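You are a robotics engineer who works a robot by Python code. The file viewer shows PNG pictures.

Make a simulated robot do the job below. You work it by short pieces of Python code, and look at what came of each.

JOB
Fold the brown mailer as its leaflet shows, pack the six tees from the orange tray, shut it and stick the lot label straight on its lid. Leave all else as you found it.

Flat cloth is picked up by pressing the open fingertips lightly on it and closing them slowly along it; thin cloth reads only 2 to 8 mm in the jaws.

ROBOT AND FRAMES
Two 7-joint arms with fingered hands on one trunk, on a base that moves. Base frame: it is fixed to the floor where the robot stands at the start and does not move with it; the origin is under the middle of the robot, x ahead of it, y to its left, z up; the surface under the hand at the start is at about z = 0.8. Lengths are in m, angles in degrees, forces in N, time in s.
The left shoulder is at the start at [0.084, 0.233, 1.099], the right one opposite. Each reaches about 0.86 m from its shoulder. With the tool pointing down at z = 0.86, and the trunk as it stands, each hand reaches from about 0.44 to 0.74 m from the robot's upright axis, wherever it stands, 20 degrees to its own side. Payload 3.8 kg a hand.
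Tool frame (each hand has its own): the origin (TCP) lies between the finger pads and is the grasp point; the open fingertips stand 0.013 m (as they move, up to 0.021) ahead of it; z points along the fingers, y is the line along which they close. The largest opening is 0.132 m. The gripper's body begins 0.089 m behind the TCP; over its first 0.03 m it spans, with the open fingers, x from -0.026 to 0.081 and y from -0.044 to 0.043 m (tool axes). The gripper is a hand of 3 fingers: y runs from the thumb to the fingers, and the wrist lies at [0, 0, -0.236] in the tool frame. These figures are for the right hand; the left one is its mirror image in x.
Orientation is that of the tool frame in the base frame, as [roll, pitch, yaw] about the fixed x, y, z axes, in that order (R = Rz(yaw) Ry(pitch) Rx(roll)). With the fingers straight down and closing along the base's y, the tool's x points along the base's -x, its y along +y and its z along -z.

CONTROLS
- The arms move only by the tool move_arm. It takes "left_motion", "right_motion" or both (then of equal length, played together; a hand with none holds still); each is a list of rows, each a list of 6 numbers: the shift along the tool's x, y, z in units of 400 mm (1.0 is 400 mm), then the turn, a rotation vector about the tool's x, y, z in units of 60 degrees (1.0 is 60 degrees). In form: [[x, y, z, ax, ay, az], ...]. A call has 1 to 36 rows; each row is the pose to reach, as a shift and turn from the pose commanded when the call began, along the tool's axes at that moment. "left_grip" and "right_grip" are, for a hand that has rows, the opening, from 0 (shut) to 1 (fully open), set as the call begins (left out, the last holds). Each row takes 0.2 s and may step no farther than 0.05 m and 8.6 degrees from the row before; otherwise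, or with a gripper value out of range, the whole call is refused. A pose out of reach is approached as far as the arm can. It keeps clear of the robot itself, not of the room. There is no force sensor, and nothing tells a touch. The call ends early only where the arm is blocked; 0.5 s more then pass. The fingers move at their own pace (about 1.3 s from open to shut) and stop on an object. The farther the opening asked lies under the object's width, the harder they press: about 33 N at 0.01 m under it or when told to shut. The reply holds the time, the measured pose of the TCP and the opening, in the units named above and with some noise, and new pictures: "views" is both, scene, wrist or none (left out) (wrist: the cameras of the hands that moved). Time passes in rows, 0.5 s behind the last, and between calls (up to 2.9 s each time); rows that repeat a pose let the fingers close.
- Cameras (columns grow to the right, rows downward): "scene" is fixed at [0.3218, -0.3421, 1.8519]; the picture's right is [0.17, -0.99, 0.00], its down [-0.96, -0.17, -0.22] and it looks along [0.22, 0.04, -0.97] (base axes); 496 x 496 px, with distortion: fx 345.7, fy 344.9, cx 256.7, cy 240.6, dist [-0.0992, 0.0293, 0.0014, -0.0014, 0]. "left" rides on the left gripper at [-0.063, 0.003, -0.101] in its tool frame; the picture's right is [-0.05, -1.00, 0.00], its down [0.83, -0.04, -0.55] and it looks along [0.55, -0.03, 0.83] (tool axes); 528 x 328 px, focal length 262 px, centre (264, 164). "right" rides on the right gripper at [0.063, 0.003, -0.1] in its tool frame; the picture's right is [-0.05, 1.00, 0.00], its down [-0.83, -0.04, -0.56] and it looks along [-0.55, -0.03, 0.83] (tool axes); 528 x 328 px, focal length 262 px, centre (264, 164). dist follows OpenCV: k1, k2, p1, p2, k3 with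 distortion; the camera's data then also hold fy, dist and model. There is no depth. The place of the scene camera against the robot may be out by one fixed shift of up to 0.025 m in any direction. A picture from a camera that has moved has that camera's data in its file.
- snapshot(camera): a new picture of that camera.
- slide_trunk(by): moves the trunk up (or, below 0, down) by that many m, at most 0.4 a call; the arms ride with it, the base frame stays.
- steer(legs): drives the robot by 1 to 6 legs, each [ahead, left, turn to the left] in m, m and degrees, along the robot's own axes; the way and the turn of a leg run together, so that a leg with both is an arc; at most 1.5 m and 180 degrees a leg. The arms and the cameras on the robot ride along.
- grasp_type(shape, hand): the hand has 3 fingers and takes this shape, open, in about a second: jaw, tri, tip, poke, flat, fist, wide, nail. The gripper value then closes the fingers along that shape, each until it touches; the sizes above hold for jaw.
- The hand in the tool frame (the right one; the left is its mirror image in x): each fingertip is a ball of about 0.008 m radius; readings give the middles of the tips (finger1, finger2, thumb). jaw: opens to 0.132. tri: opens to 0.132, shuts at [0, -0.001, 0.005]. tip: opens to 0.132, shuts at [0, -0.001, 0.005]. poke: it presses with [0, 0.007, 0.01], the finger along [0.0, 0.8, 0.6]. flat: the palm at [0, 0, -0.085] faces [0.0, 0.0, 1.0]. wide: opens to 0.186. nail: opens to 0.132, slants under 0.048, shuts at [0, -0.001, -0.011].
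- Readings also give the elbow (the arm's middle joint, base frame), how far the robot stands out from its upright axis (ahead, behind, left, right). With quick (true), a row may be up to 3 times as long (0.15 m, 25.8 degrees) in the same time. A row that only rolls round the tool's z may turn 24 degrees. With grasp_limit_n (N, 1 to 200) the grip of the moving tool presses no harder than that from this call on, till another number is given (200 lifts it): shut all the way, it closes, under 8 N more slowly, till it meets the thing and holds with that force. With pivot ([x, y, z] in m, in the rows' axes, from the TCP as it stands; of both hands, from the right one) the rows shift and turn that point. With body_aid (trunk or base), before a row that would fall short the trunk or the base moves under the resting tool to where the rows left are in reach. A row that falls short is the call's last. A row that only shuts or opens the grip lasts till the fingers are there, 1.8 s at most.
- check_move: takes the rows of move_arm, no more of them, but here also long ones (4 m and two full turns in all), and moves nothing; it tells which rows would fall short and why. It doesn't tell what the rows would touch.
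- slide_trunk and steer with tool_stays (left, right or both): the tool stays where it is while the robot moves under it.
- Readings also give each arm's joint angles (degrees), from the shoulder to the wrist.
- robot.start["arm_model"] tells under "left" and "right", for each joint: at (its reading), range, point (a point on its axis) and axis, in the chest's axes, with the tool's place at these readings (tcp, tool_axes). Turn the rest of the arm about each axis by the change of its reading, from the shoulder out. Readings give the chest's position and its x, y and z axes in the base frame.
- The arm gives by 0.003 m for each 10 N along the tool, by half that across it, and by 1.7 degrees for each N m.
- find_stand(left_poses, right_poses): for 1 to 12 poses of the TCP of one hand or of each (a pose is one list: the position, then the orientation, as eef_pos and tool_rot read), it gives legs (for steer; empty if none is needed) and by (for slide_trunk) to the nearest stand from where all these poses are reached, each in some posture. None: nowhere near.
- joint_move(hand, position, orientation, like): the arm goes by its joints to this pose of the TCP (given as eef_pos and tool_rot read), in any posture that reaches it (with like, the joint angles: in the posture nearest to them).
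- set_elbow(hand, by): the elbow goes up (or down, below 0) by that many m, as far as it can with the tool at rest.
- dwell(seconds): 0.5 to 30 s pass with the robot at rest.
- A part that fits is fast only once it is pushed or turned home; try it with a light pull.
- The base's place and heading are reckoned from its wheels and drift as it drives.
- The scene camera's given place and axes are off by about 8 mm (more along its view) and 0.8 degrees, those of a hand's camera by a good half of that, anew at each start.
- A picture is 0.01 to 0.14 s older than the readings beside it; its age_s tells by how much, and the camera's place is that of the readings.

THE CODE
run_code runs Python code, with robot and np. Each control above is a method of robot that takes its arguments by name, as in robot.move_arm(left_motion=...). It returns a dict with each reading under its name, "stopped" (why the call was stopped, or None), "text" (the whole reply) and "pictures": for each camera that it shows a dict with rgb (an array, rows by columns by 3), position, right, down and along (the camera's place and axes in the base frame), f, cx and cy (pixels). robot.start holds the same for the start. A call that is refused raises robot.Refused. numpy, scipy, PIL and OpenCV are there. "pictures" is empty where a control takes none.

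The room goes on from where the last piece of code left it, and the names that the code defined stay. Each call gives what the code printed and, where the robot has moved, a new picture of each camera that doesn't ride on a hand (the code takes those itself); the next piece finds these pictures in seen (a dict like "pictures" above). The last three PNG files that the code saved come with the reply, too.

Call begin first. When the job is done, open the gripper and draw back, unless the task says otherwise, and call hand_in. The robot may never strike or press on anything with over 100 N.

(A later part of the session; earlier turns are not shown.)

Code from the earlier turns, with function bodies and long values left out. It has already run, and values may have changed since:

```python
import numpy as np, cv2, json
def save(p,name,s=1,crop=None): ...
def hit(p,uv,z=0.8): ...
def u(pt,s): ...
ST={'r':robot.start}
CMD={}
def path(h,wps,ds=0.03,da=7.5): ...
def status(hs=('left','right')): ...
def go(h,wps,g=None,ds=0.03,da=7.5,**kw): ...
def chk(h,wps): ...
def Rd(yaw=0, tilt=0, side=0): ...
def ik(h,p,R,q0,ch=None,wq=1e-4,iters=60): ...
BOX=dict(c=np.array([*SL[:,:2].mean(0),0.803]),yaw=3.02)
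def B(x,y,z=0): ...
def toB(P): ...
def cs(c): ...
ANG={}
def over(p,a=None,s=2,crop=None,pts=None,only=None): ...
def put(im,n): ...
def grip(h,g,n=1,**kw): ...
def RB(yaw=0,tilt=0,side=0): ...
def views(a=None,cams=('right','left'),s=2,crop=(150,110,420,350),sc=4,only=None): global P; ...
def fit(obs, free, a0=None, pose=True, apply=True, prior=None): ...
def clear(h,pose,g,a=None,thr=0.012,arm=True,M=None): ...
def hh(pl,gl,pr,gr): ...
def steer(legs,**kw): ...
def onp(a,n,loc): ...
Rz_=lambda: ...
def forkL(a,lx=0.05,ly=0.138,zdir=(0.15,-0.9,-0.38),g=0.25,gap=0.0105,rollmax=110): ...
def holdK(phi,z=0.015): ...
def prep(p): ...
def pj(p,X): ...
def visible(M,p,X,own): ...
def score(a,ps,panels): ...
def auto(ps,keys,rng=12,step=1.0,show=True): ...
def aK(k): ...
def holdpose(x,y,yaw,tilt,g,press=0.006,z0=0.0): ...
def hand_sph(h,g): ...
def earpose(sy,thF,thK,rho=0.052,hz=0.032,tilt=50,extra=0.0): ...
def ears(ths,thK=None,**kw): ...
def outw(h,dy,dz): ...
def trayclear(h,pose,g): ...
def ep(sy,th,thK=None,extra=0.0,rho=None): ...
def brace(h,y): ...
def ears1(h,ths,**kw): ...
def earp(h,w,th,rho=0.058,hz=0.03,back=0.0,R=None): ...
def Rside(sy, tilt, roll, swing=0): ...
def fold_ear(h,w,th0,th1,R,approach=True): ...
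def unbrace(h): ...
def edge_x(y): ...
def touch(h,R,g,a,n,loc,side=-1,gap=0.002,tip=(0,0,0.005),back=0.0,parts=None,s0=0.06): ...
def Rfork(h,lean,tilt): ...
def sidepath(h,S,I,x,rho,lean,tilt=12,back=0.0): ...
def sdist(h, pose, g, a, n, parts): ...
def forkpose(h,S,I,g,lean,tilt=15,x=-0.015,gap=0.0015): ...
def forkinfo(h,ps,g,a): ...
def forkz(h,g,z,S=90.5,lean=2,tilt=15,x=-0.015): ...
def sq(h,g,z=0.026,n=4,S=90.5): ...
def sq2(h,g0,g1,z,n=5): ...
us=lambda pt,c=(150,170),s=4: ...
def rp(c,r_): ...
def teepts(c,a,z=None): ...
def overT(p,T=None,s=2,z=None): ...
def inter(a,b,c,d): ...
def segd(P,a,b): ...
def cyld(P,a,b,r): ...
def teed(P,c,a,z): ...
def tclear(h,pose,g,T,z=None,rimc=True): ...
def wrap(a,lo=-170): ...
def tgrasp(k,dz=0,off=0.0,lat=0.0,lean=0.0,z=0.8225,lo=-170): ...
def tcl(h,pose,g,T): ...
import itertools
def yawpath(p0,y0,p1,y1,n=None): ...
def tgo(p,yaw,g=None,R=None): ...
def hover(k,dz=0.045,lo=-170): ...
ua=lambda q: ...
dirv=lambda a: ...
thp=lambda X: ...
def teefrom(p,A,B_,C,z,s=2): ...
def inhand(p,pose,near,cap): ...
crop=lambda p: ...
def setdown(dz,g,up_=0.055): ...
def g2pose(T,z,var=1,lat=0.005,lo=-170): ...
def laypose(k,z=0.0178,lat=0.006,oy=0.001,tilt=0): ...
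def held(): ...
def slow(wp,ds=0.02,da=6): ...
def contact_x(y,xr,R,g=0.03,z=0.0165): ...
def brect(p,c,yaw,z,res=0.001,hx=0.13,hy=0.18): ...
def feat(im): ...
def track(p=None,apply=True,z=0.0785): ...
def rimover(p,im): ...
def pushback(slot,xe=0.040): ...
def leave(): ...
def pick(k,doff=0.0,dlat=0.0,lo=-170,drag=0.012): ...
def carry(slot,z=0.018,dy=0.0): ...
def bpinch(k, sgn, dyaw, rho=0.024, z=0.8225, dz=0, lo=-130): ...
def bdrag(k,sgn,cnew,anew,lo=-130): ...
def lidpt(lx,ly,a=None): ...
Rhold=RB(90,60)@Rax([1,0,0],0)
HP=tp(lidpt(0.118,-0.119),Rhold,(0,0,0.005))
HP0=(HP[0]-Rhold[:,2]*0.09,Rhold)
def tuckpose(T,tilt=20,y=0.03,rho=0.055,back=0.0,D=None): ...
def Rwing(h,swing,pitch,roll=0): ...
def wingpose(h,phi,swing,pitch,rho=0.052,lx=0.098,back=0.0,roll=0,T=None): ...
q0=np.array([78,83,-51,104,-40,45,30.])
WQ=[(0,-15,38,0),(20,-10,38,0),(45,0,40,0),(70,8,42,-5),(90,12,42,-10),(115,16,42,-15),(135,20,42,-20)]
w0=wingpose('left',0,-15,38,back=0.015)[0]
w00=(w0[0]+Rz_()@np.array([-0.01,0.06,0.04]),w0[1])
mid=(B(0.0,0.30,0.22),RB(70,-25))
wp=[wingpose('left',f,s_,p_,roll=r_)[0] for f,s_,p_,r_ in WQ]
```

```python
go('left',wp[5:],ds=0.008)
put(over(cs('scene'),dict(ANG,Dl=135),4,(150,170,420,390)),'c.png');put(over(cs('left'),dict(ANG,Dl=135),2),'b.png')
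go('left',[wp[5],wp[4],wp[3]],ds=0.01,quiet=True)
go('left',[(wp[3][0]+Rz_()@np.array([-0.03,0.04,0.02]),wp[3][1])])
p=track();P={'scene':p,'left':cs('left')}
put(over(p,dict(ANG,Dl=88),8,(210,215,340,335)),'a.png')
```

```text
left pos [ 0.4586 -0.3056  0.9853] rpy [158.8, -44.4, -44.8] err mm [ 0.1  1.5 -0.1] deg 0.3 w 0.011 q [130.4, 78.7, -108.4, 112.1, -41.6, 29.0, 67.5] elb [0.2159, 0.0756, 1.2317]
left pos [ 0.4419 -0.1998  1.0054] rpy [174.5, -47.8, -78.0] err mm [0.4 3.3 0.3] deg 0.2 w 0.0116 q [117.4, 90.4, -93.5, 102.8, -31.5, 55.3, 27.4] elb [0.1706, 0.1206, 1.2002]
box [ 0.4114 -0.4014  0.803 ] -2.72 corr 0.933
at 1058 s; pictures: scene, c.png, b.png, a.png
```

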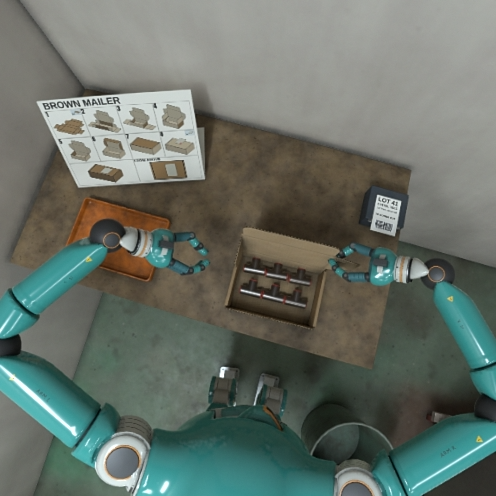

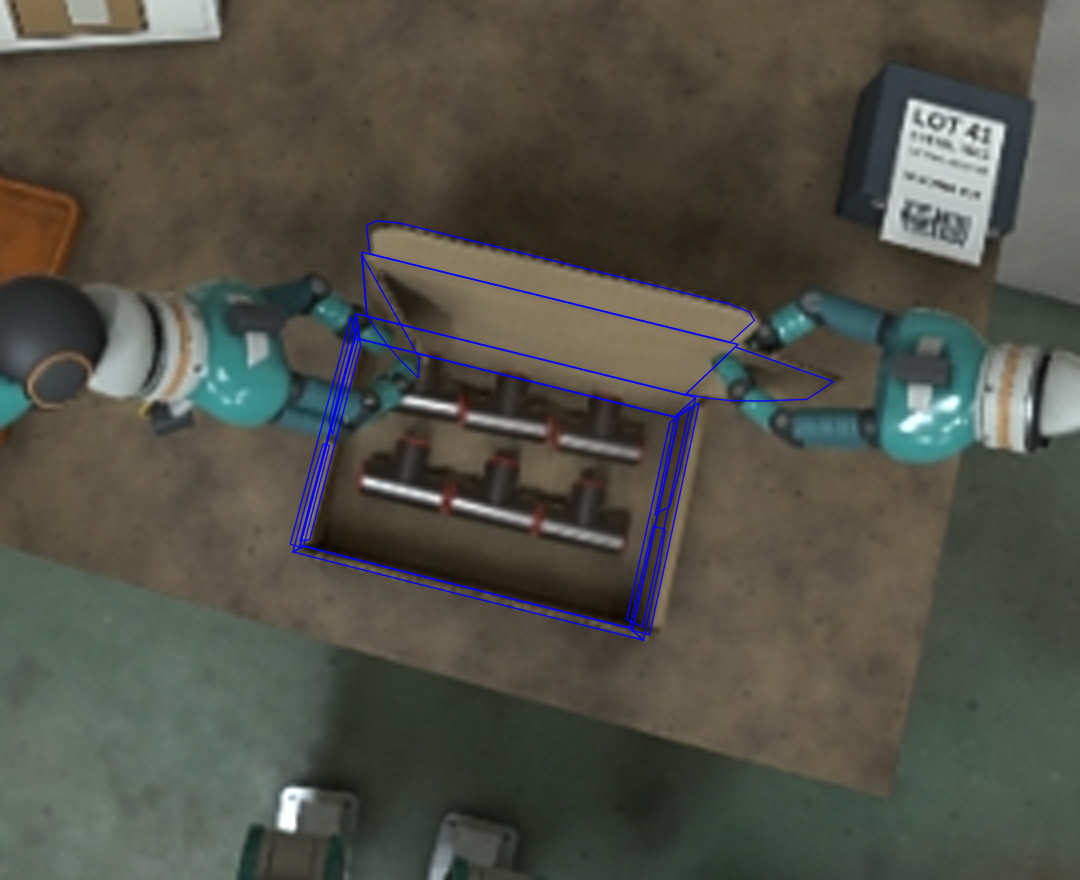

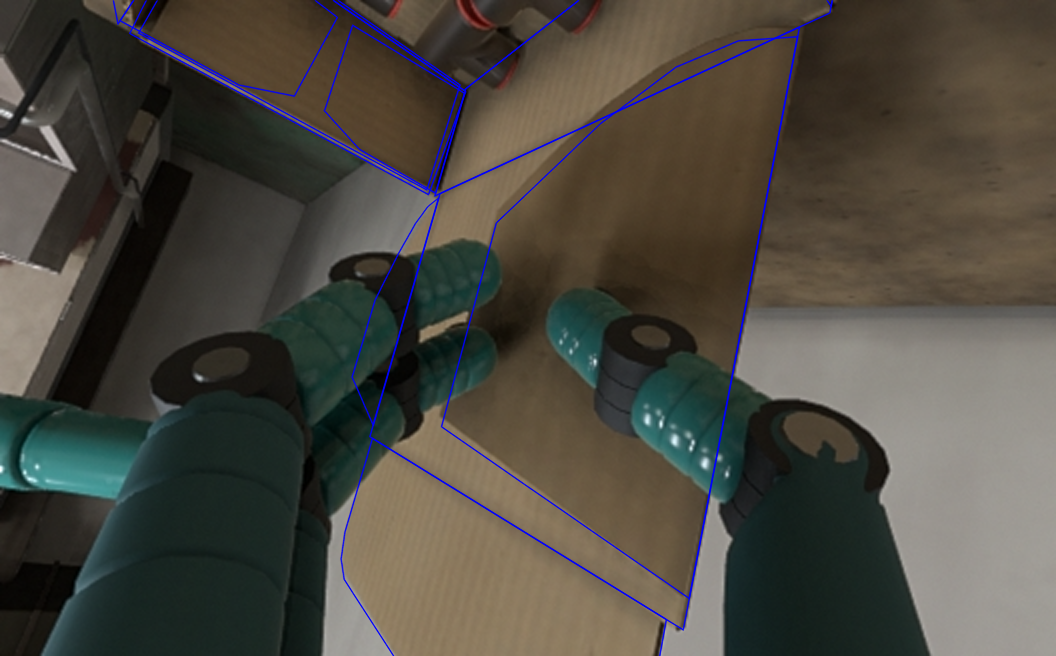

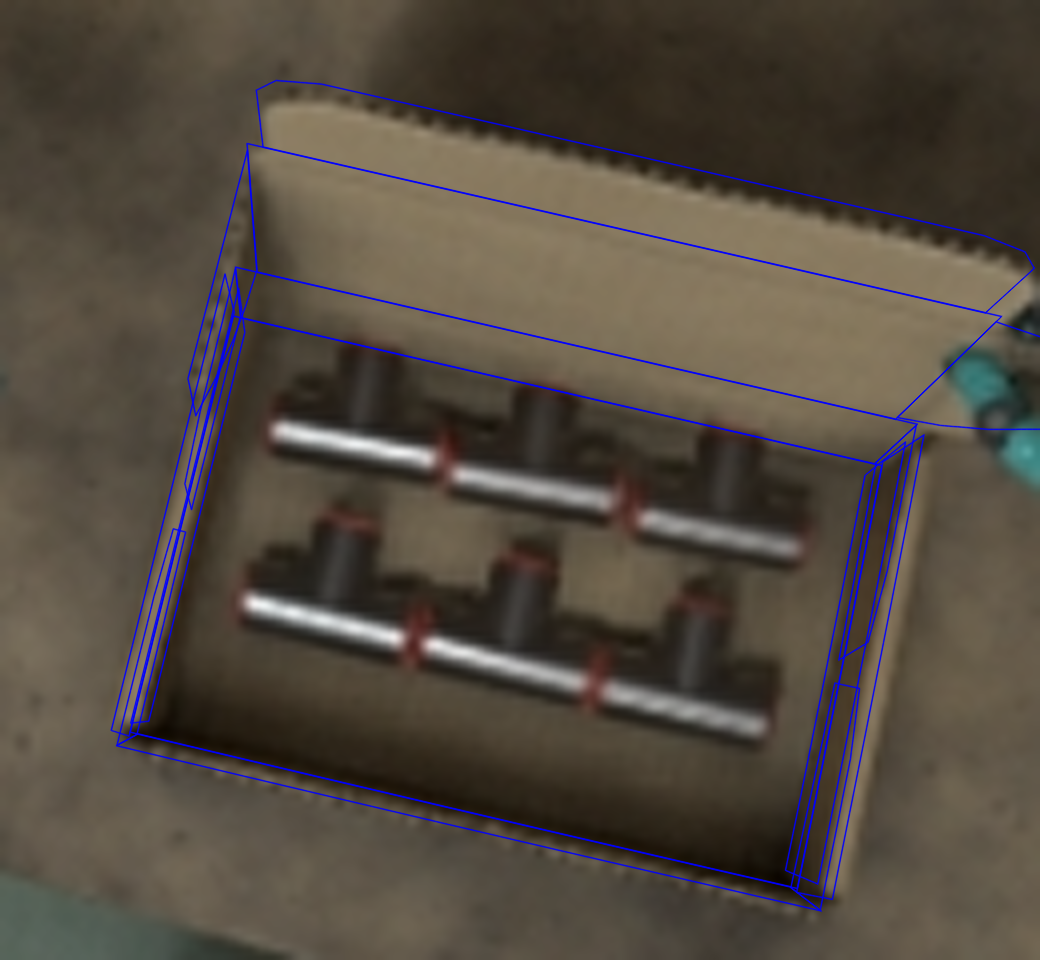

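```python
ANG.update(Dl=88,D=1)
v1=(B(-0.03,0.20,0.27),RB(30,10));v2=(B(-0.05,0.117,0.27),RB(0,42))
print([clear('left',q,0.5,thr=0.025) for q in path('left',[v1,v2],0.04,15)])
go('left',[v1,v2],g=0.6)
P={c:cs(c) for c in ('left','scene')}
put(over(P['left'],ANG,2),'a.png');save(P['left'],'b.png',2)
```

```text
[{}, {}, {}, {}, {}, {}, {}, {}, {}, {}]
left pos [ 0.3674 -0.2815  1.0724] rpy [-179.9, 42.0, 177.6] err mm [ 0.4  0.6 -0.6] deg 0.3 w 0.0775 q [148.3, 69.4, -88.4, 141.0, -97.3, 82.0, 12.4] elb [0.2183, 0.0209, 1.3059]
at 1062 s; pictures: scene, a.png, b.png
```

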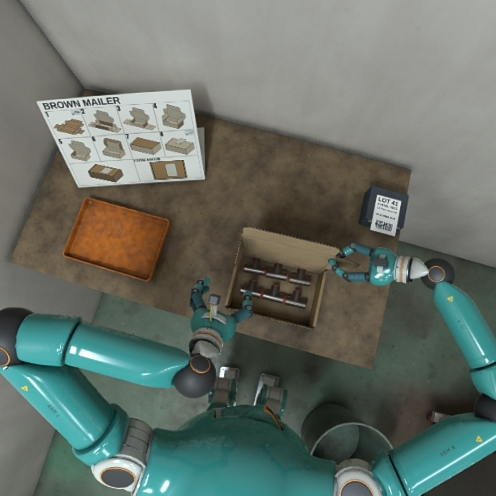

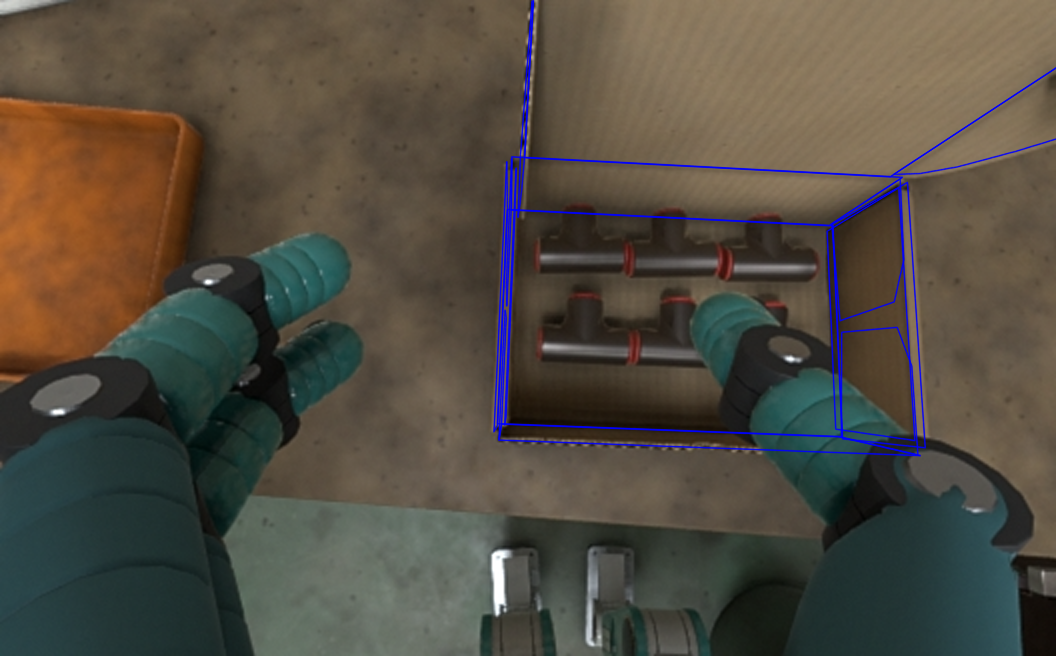

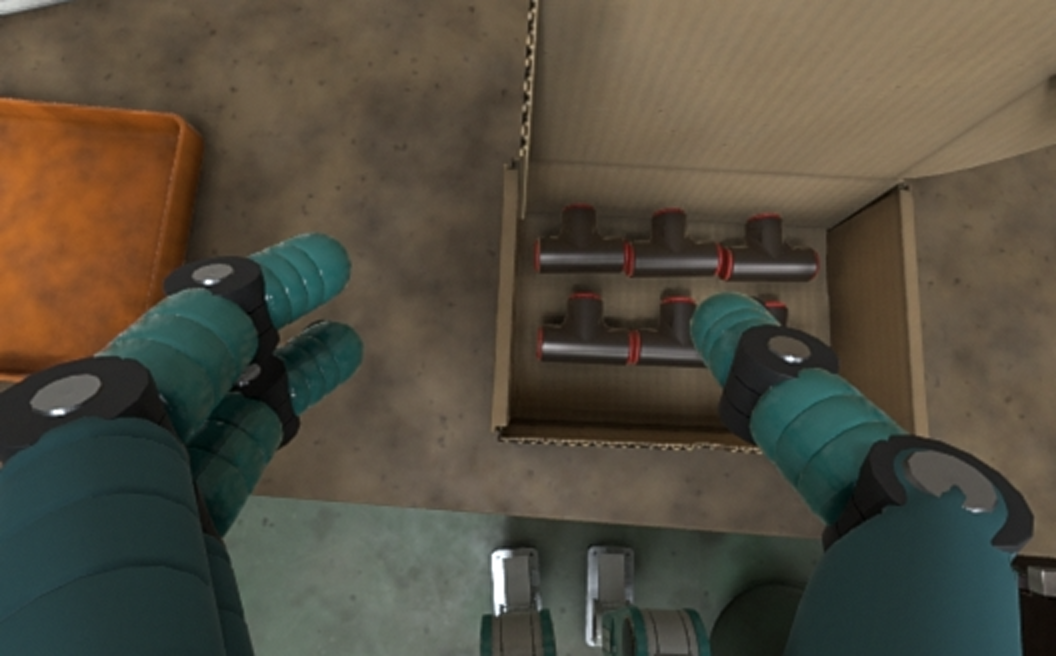

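```python
ANG.update(Dl=89)
TQ=[(0,12),(20,15),(45,18),(70,18),(88,15),(101,15)]
tw=[tuckpose(T,tl)[0] for T,tl in TQ];t0=tuckpose(0,12,back=0.012)[0]
pre=[(B(0.02,0.12,0.345),RB(0,25)),(t0[0]+[0,0,0.05],RB(0,18)),t0]
print([clear('left',q,0.08,thr=0.012) for q in path('left',pre,0.03,15)])
print(chk('left',pre+tw))
go('left',pre,g=0.08,ds=0.02)
go('left',tw,ds=0.008)
status(['right'])
views(dict(ANG,T=101),crop=(150,170,420,390))
```

```text
[{}, {}, {}, {}, {}, {}, {}, {}, {}, {}, {}]
every row is in reach
left fingertips at the last pose, as now bent (base frame): [[0.464, -0.325, 1.044], [0.441, -0.324, 1.038], [0.448, -0.421, 1.042]]
left pos [ 0.5477 -0.3761  1.0975] rpy [-179.9, 12.1, 177.4] err mm [0.3 1.7 0.2] deg 0.2 w 0.0102 q [139.7, 34.6, -88.0, 57.4, -72.0, 91.5, -40.5] elb [0.2993, -0.1572, 1.265]
left pos [ 0.4512 -0.3715  1.0488] rpy [-179.9, 15.3, 177.4] err mm [2.4 1.6 2.9] deg 0.3 w 0.0103 q [140.5, 47.5, -89.2, 95.7, -75.0, 82.1, -16.1] elb [0.2877, -0.087, 1.2807]
right pos [ 0.4942 -0.5285  0.9992] rpy [-179.6, 59.5, -92.7] err mm [-0.6 -0.7 -2.4] deg 0.8 w 0.0 q [104.7, 80.8, -82.7, 90.7, -21.6, 54.6, 11.4] elb [0.2201, -0.8676, 1.1579]
at 1071 s; pictures: scene, a.png, b.png, c.png
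```

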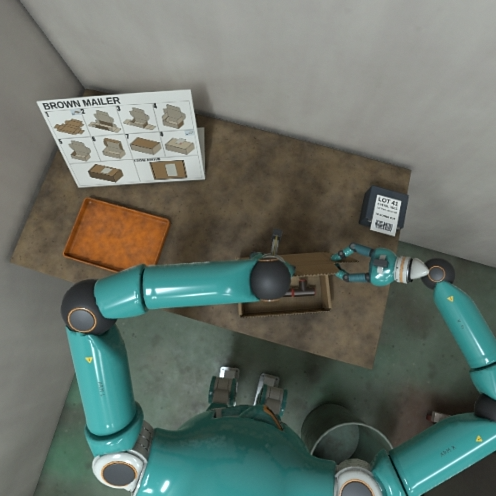

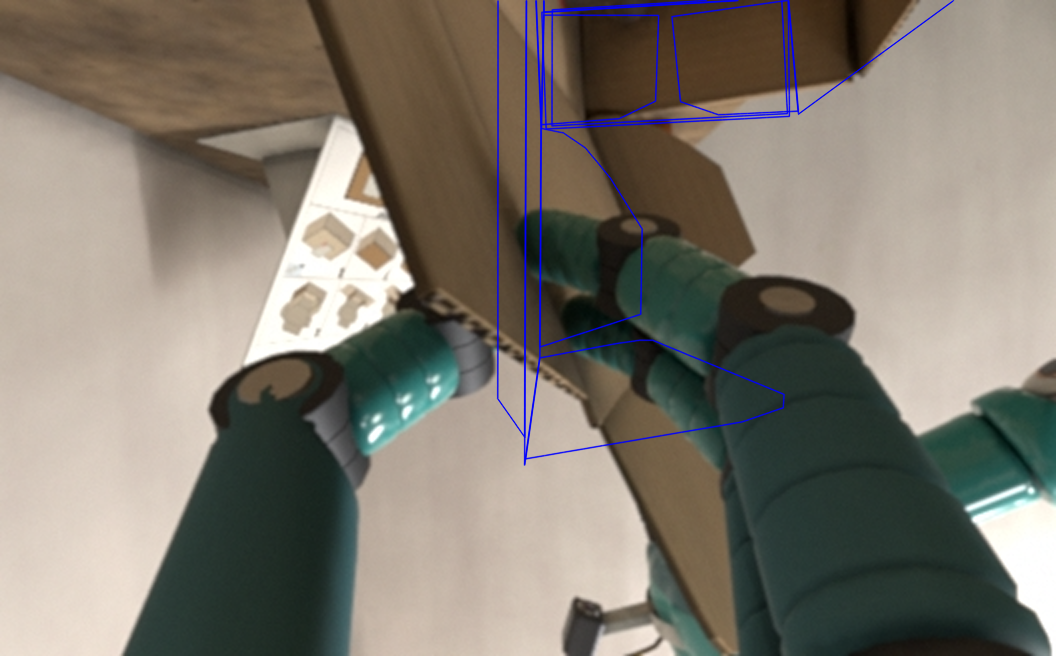

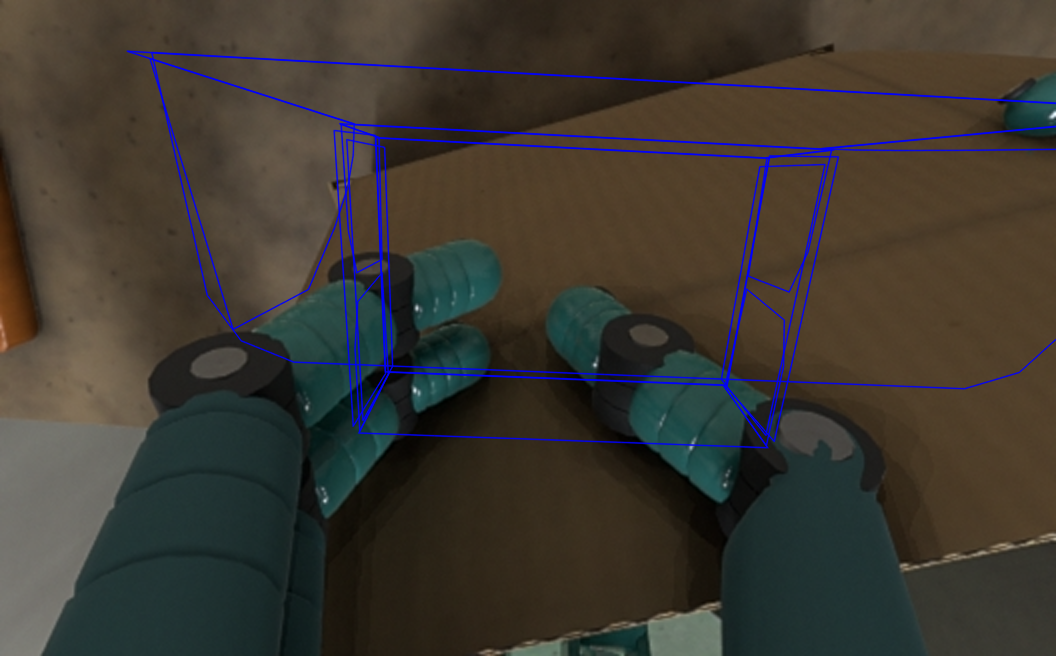

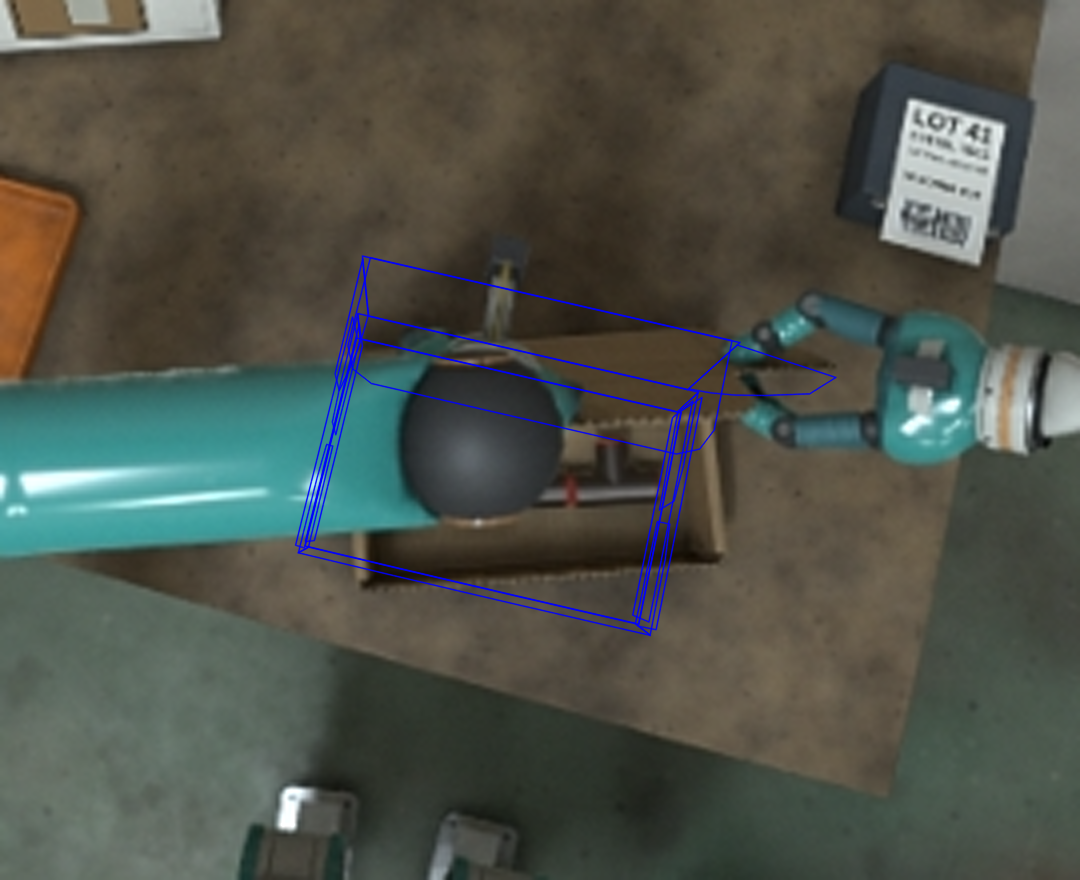

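```python
go('left',[(CMD['left'][0]+[0.02,0,0.03],CMD['left'][1]),(CMD['left'][0]+[0.05,0.0,0.075],CMD['left'][1])],ds=0.006)
save(cs('scene'),'c.png',4,(150,170,420,390))
grip('right',0.35,4)
go('right',[(CMD['right'][0]-Rhold[:,2]*0.09,Rhold)],ds=0.012)
go('left',[(np.array([0.45,-0.17,1.13]),Rd(0,15))],g=0.6)
P={c:cs(c) for c in ('left','right','scene')}
save(P['scene'],'c.png',4,(150,170,420,390));save(P['right'],'a.png',2);save(P['left'],'b.png',2)
```

```text
left pos [ 0.4982 -0.3715  1.1215] rpy [-179.8, 15.1, 177.5] err mm [-0.6  1.6  0.6] deg 0.3 w 0.0123 q [144.6, 42.6, -88.1, 74.7, -70.6, 89.8, -30.3] elb [0.2837, -0.1185, 1.2953]
right g 0.35 w 0.0433 [[0.0118, 0.031, 0.0051], [-0.0113, 0.0312, 0.0049], [0.0002, -0.0314, 0.0052]]
right pos [ 0.4896 -0.6058  1.046 ] rpy [179.9, 59.9, -93.6] err mm [-0.3 -0.2 -0.6] deg 0.2 w 0.0448 q [105.8, 87.8, -79.5, 84.2, -19.7, 68.1, 10.8] elb [0.1899, -0.8882, 1.1735]
left pos [ 0.4508 -0.1689  1.13  ] rpy [-179.6, 15.2, -179.8] err mm [0.8 1.1 0. ] deg 0.4 w 0.0772 q [144.0, 76.7, -88.2, 100.0, -70.4, 92.9, -36.2] elb [0.2042, 0.0566, 1.2811]
at 1082 s; pictures: scene, c.png, a.png, b.png
```

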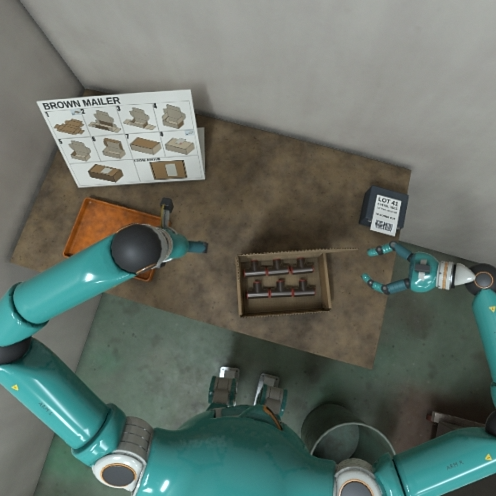

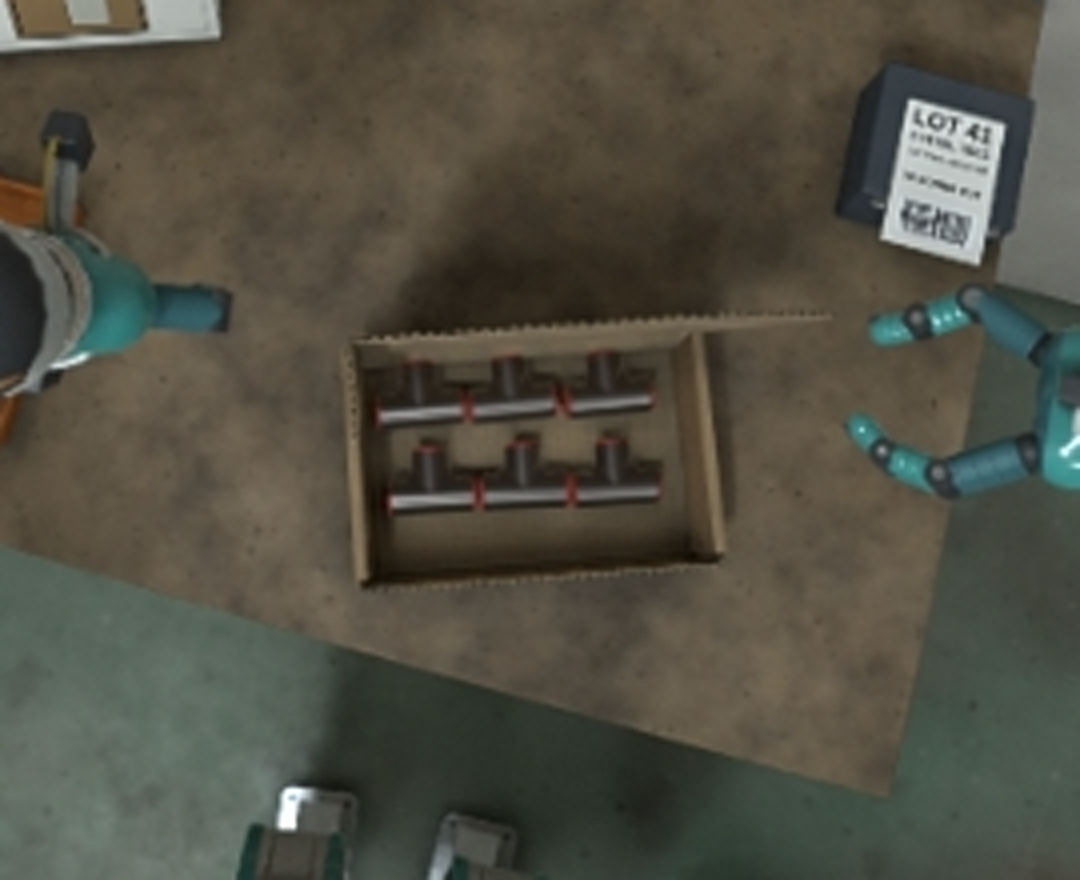

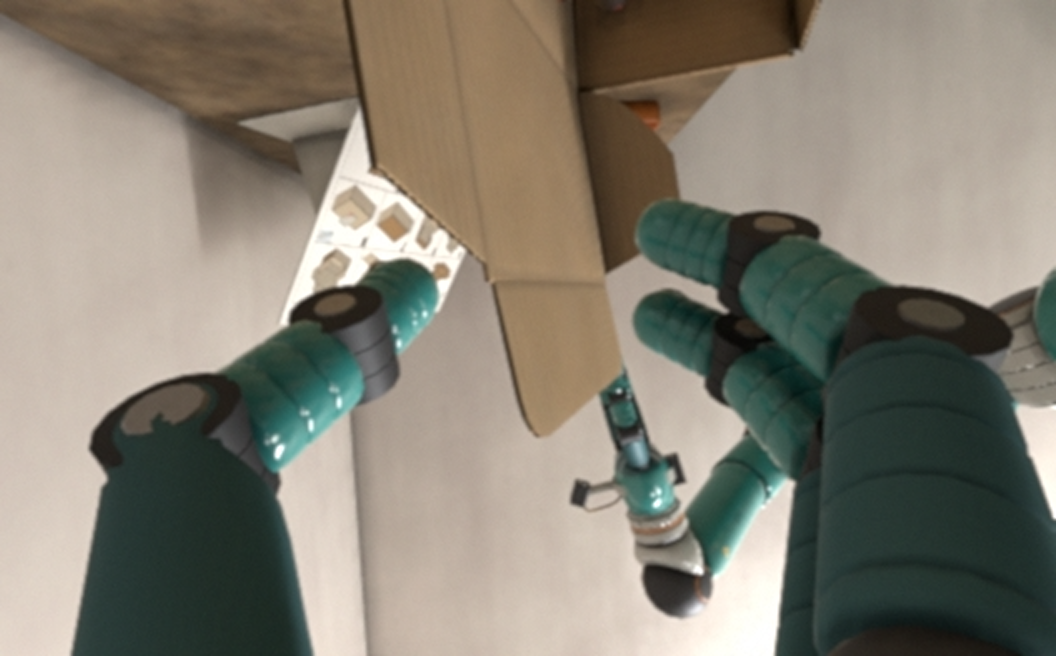

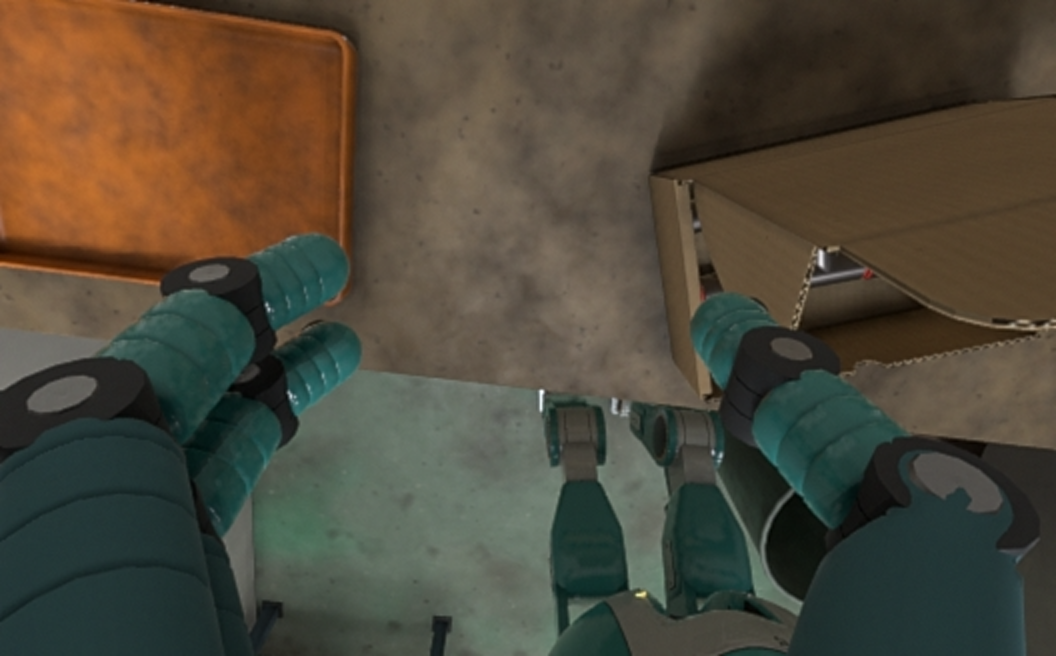

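```python
S2=P['scene']
fl=hit(S2,us((364,586)),0.8815)[0];fr=hit(S2,us((718,561)),0.8815)[0]
yw=np.degrees(np.arctan2(*(fl-fr)[[1,0]]))-90;BOX['yaw']=yw;BOX['c']=np.r_[((fl+fr)/2+dirv(yw)*0.0877)[:2],0.803];print(BOX,np.linalg.norm(fl-fr))
track(S2)
Rr,Ll=P['right'],P['left']
ANG.update(D=10,T=0,Dr=0)
fit([(Rr,u((373,168),2),'Dr',5),(Rr,u((484,263),2),'Dr',6),(Rr,u((494,281),2),'T',7-7),(Rr,u((604,285),2),'T',1),(Rr,u((674,152),2),'Dl',4),(Ll,u((816,247),2),'Dl',6),(S2,us((832,317)),'Dr',5),(Rr,u((580,400),2),'T',(4,5))],['D','T','Dr'],pose=False)
put(over(S2,ANG,8,(225,225,360,335)),'c.png');put(over(Rr,ANG,2),'a.png');put(over(Ll,ANG,2),'b.png')
```

```text
{'c': array([ 0.4308, -0.4201,  0.803 ]), 'yaw': np.float64(14.183337768549066)} 0.2468862177916709
box [ 0.4272 -0.4181  0.803 ] 14.57 corr 0.882
{'D': np.float64(12.8), 'T': np.float64(-6.4), 'Dr': np.float64(2.2)} box [ 0.4272 -0.4181  0.803 ] 14.57 res [ 0.7  1.2  0.6  0.3 -0.2 -0.1  0.3 -0.5 -1.8  1.3 -1.3  0.3 -1.  -1.2  0. ]
at 1082 s; pictures: c.png, a.png, b.png
```

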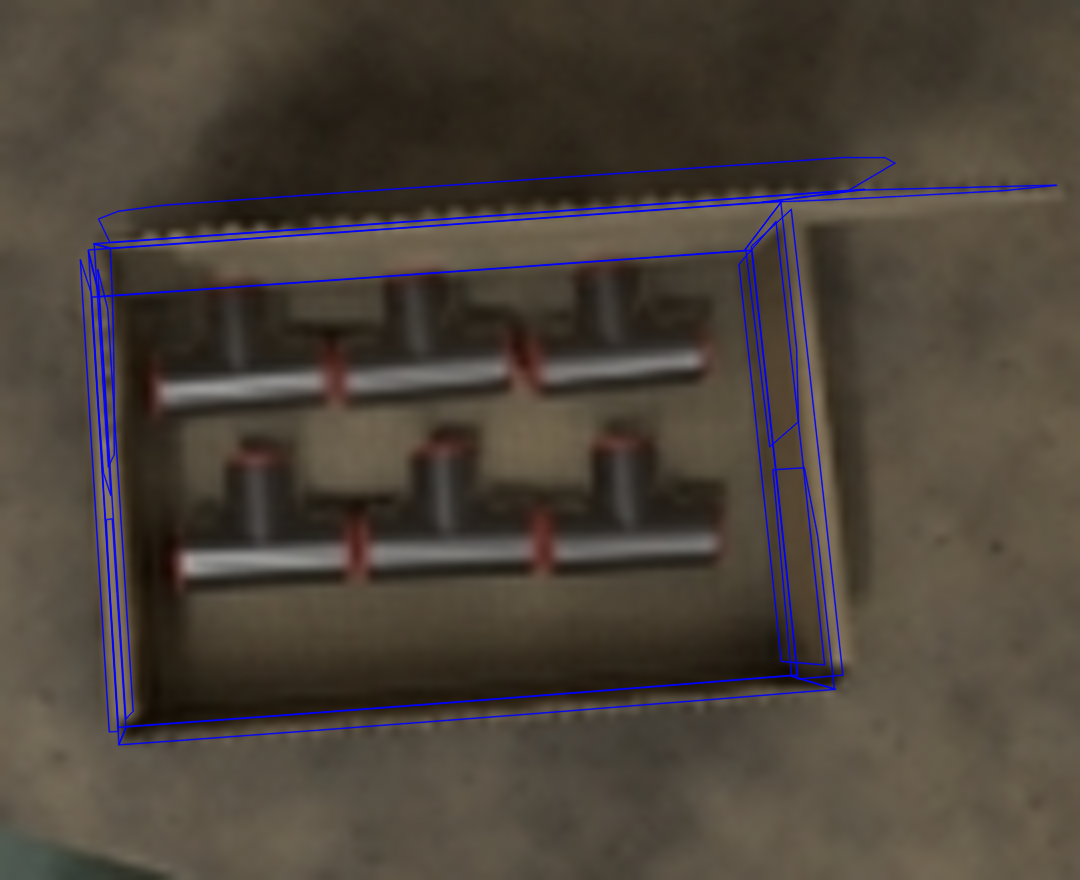

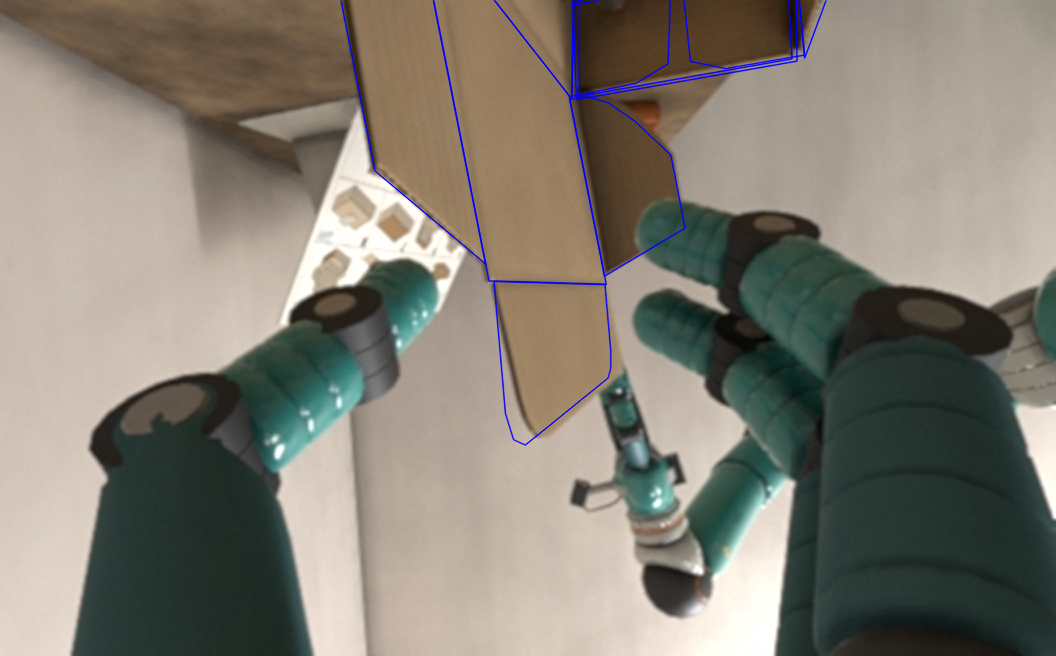

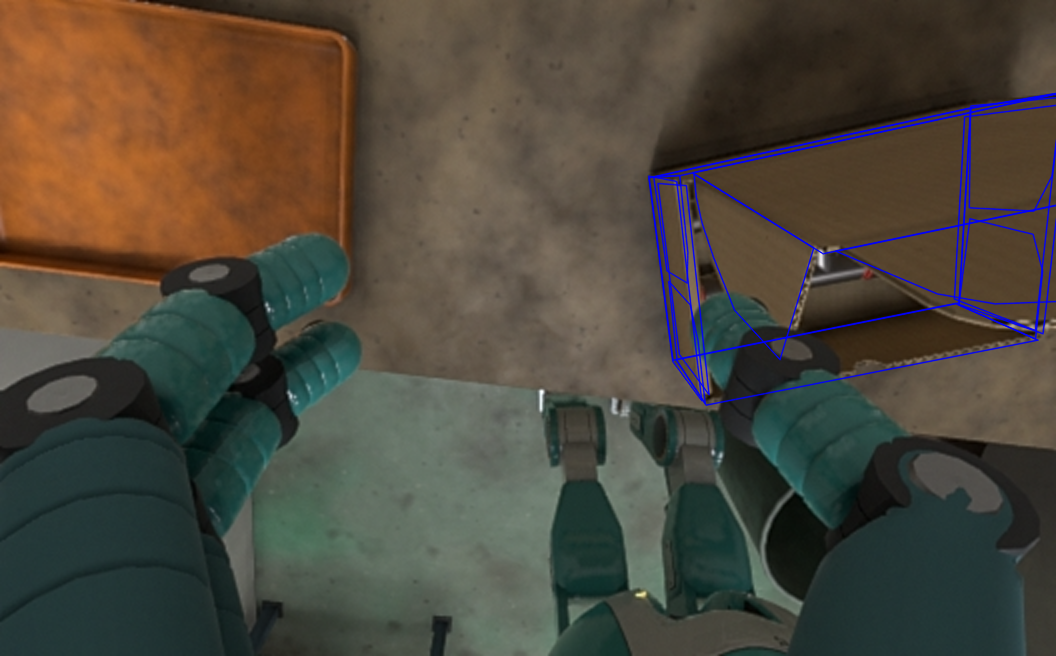

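```python
ANG.update(T=0,Dr=1,D=12.8)
def supp(lx,swing,pitch,y=-0.025,back=0.0,T=0,roll=0):
    a=dict(ANG,T=T);return touch('right',Rwing('right',swing,pitch,roll),0.08,a,'D',(lx,y),side=1,gap=0.0015,back=back),a
def tuckpose(T,tilt=20,y=-0.025,rho=0.062,back=0.0,D=None):
    a=dict(ANG,T=T)
    if D is not None:a['D']=D
    return touch('left',RB(0,tilt),0.08,a,'T',(rho,y),gap=0.0015,back=back),a
TQ=[(0,5,0.138),(20,8,0.138),(40,12,0.138),(55,15,0.135),(70,15,0.125),(85,15,0.112),(101,15,0.10)]
for sw,pi in ((35,5),(45,5),(45,15)):
    print(sw,pi)
    for T,tl,lx in TQ:
        ps,a=supp(lx,sw,pi,T=T);pl=tuckpose(T,tl)[0];q,e=ik('right',*ps,[105,81,-83,91,-21,54,12]);ql,el=ik('left',*pl,ST['r']['left_joint angles'])
        print('  ',T,np.round(toB(ps[0]),3),clear('right',ps,0.08,a),hh(pl,0.08,ps,0.08)[0],np.round(q),round(e,4),'|',np.round(ql),round(el,4))
```

```text
35 5
   0 [ 0.04  -0.029  0.212] {'D': (2, 't1'), 'T': (10, 't1')} 63 [ 77.  78. -60. 115.   4.  14. -12.] 0.0001 | [144.  26. -90.  49. -64.  98. -22.] 0.0
   20 [ 0.04  -0.029  0.212] {'D': (2, 't1'), 'T': (10, 't1')} 58 [ 77.  78. -60. 115.   4.  14. -12.] 0.0001 | [145.  29. -90.  61. -65.  95. -14.] 0.0001
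   40 [ 0.04  -0.029  0.212] {'D': (2, 't1'), 'T': (10, 't1')} 45 [ 77.  78. -60. 115.   4.  14. -12.] 0.0001 | [147.  32. -90.  72. -67.  91.  -6.] 0.0001
   55 [ 0.041 -0.029  0.209] {'D': (2, 't1')} 35 [ 77.  78. -60. 115.   4.  14. -12.] 0.0001 | [147.  33. -90.  79. -69.  89.  -1.] 0.0001
   70 [ 0.042 -0.029  0.199] {'D': (2, 't1')} 29 [ 76.  77. -59. 114.   4.  14. -14.] 0.0001 | [146.  33. -91.  83. -70.  87.   2.] 0.0001
   85 [ 0.044 -0.029  0.186] {'D': (2, 't1'), 'T': (10, 'palm')} 23 [ 74.  75. -59. 113.   4.  14. -15.] 0.0001 | [145.  33. -91.  85. -71.  85.   5.] 0.0001
   101 [ 0.046 -0.029  0.174] {'D': (2, 't1'), 'T': (5, 'palm'), 'Sr': (11, 'cam')} 16 [ 73.  74. -59. 112.   3.  15. -17.] 0.0002 | [144.  33. -92.  87. -73.  83.   6.] 0.0002
45 5
   0 [ 0.044 -0.029  0.212] {'D': (2, 't3')} 60 [ 73.  77. -55. 123.  -1.  -3.  -8.] 0.0 | [144.  26. -90.  49. -64.  98. -22.] 0.0
   20 [ 0.044 -0.029  0.212] {'D': (2, 't3')} 56 [ 73.  77. -55. 123.  -1.  -3.  -8.] 0.0 | [145.  29. -90.  61. -65.  95. -14.] 0.0001
   40 [ 0.044 -0.029  0.212] {'D': (2, 't3')} 43 [ 73.  77. -55. 123.  -1.  -3.  -8.] 0.0 | [147.  32. -90.  72. -67.  91.  -6.] 0.0001
   55 [ 0.045 -0.029  0.209] {'D': (2, 't3'), 'T': (12, 'f3')} 32 [ 72.  77. -54. 123.  -1.  -3.  -8.] 0.0 | [147.  33. -90.  79. -69.  89.  -1.] 0.0001
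   70 [ 0.046 -0.029  0.2  ] {'D': (2, 't3')} 24 [ 70.  76. -54. 122.  -1.  -3. -10.] 0.0 | [146.  33. -91.  83. -70.  87.   2.] 0.0001
   85 [ 0.049 -0.029  0.187] {'D': (2, 't3'), 'T': (9, 'palm')} 18 [ 68.  74. -53. 120.  -1.  -2. -12.] 0.0 | [145.  33. -91.  85. -71.  85.   5.] 0.0001
   101 [ 0.05  -0.029  0.175] {'Fr': (9, 'cam'), 'D': (2, 't3'), 'T': (4, 'palm'), 'Sr': (6, 'cam'), 'Ir': (7, 'cam')} 12 [ 67.  73. -52. 119.  -2.  -2. -13.] 0.0 | [144.  33. -92.  87. -73.  83.   6.] 0.0002
45 15
   0 [ 0.044 -0.028  0.213] {'D': (2, 't3'), 'T': (7, 't1')} 60 [106.  83. -89. 124. -20.  -5.  23.] 0.0 | [144.  26. -90.  49. -64.  98. -22.] 0.0
   20 [ 0.044 -0.028  0.213] {'D': (2, 't3'), 'T': (7, 't1')} 54 [106.  83. -89. 124. -20.  -5.  23.] 0.0 | [145.  29. -90.  61. -65.  95. -14.] 0.0001
   40 [ 0.044 -0.028  0.213] {'D': (2, 't3'), 'T': (6, 't1')} 38 [106.  83. -89. 124. -20.  -5.  23.] 0.0 | [147.  32. -90.  72. -67.  91.  -6.] 0.0001
   55 [ 0.045 -0.028  0.21 ] {'D': (2, 't3'), 'T': (4, 'palm')} 24 [105.  83. -88. 124. -20.  -5.  22.] 0.0 | [147.  33. -90.  79. -69.  89.  -1.] 0.0001
   70 [ 0.046 -0.028  0.2  ] {'D': (2, 't3'), 'T': (-5, 'palm')} 16 [102.  82. -86. 123. -19.  -5.  20.] 0.0002 | [146.  33. -91.  83. -70.  87.   2.] 0.0001
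   85 [ 0.049 -0.028  0.188] {'D': (2, 't3'), 'T': (-9, 'palm')} 10 [ 98.  81. -83. 122. -18.  -5.  17.] 0.0001 | [145.  33. -91.  85. -71.  85.   5.] 0.0001
   101 [ 0.051 -0.028  0.176] {'D': (2, 't3'), 'T': (-12, 'palm')} 4 [ 95.  80. -81. 121. -17.  -5.  15.] 0.0001 | [144.  33. -92.  87. -73.  83.   6.] 0.0002
at 1082 s; pictures: none, as the robot has not moved
```

```python
SW,PI=42,3
TQ=[(0,5,0.138,0),(20,8,0.138,0),(40,12,0.138,0),(55,15,0.136,0),(70,15,0.127,0),(85,15,0.114,0.002),(101,15,0.106,0.004)]
sp=[supp(lx,SW,PI,T=T,back=b)[0] for T,tl,lx,b in TQ];tw=[tuckpose(T,tl,y=-0.032)[0] for T,tl,lx,b in TQ]
for (T,*_),ps,pl in zip(TQ,sp,tw): print(T,clear('right',ps,0.08,dict(ANG,T=T)),hh(pl,0.08,ps,0.08)[0])
s0=supp(0.138,SW,PI,back=0.02)[0];s00=(s0[0]+Rz_()@np.array([-0.03,-0.13,0.0]),Rwing('right',25,15))
pre_r=[(CMD['right'][0]+[-0.06,-0.01,0],CMD['right'][1]),s00,s0]
print([clear('right',q,0.1,thr=0.012) for q in path('right',pre_r,0.03,15)]);print(chk('right',pre_r+sp))
t0=tuckpose(0,5,y=-0.032,back=0.012)[0];pre_l=[(B(0.03,0.06,0.345),RB(0,20)),(t0[0]+[0,0,0.045],RB(0,12)),t0]
print([clear('left',q,0.1,thr=0.012) for q in path('left',pre_l,0.03,15)]);print(chk('left',pre_l+tw))
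grip('right',0.08,3)
go('right',pre_r,ds=0.02);go('left',pre_l,g=0.08,ds=0.02)
views(ANG,crop=(150,170,420,390))
```

```text
0 {'D': (2, 't3')} 61
20 {'D': (2, 't3')} 57
40 {'D': (2, 't3')} 44
55 {'D': (2, 't3'), 'T': (12, 'f3')} 32
70 {'D': (2, 't3')} 23
85 {'D': (4, 't3')} 17
101 {'Fr': (10, 'cam'), 'D': (6, 't3'), 'T': (5, 'f1'), 'Sr': (7, 'cam'), 'Ir': (9, 'cam')} 8
[{}, {}, {}, {}, {}, {}, {}, {}, {}, {}, {}]
every row is in reach
right fingertips at the last pose, as now bent (base frame): [[0.453, -0.417, 0.971], [0.454, -0.416, 0.995], [0.509, -0.446, 0.983]]
[{}, {}, {}, {}, {}, {}, {}, {}, {}, {}, {}, {}, {}]
every row is in reach
left fingertips at the last pose, as now bent (base frame): [[0.435, -0.399, 1.028], [0.412, -0.405, 1.022], [0.447, -0.495, 1.026]]
right g 0.08 w 0.0095 [[0.0114, 0.0128, 0.0053], [-0.0124, 0.0133, 0.005], [0.0001, -0.014, 0.0032]]
right pos [ 0.4578 -0.4403  1.0114] rpy [-177.7, 86.8, -115.4] err mm [-0.2 -0.5 -0.5] deg 0.4 w 0.0104 q [66.1, 77.6, -49.5, 123.7, 25.5, 1.3, -37.0] elb [0.1813, -0.8941, 1.0536]
left pos [ 0.5166 -0.4268  1.1095] rpy [-179.8, 4.9, -165.2] err mm [0.7 1.4 0.7] deg 0.3 w 0.0099 q [142.9, 22.4, -88.2, 40.8, -66.2, 100.8, -26.0] elb [0.2924, -0.2295, 1.2616]
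at 1091 s; pictures: scene, a.png, b.png, c.png
```

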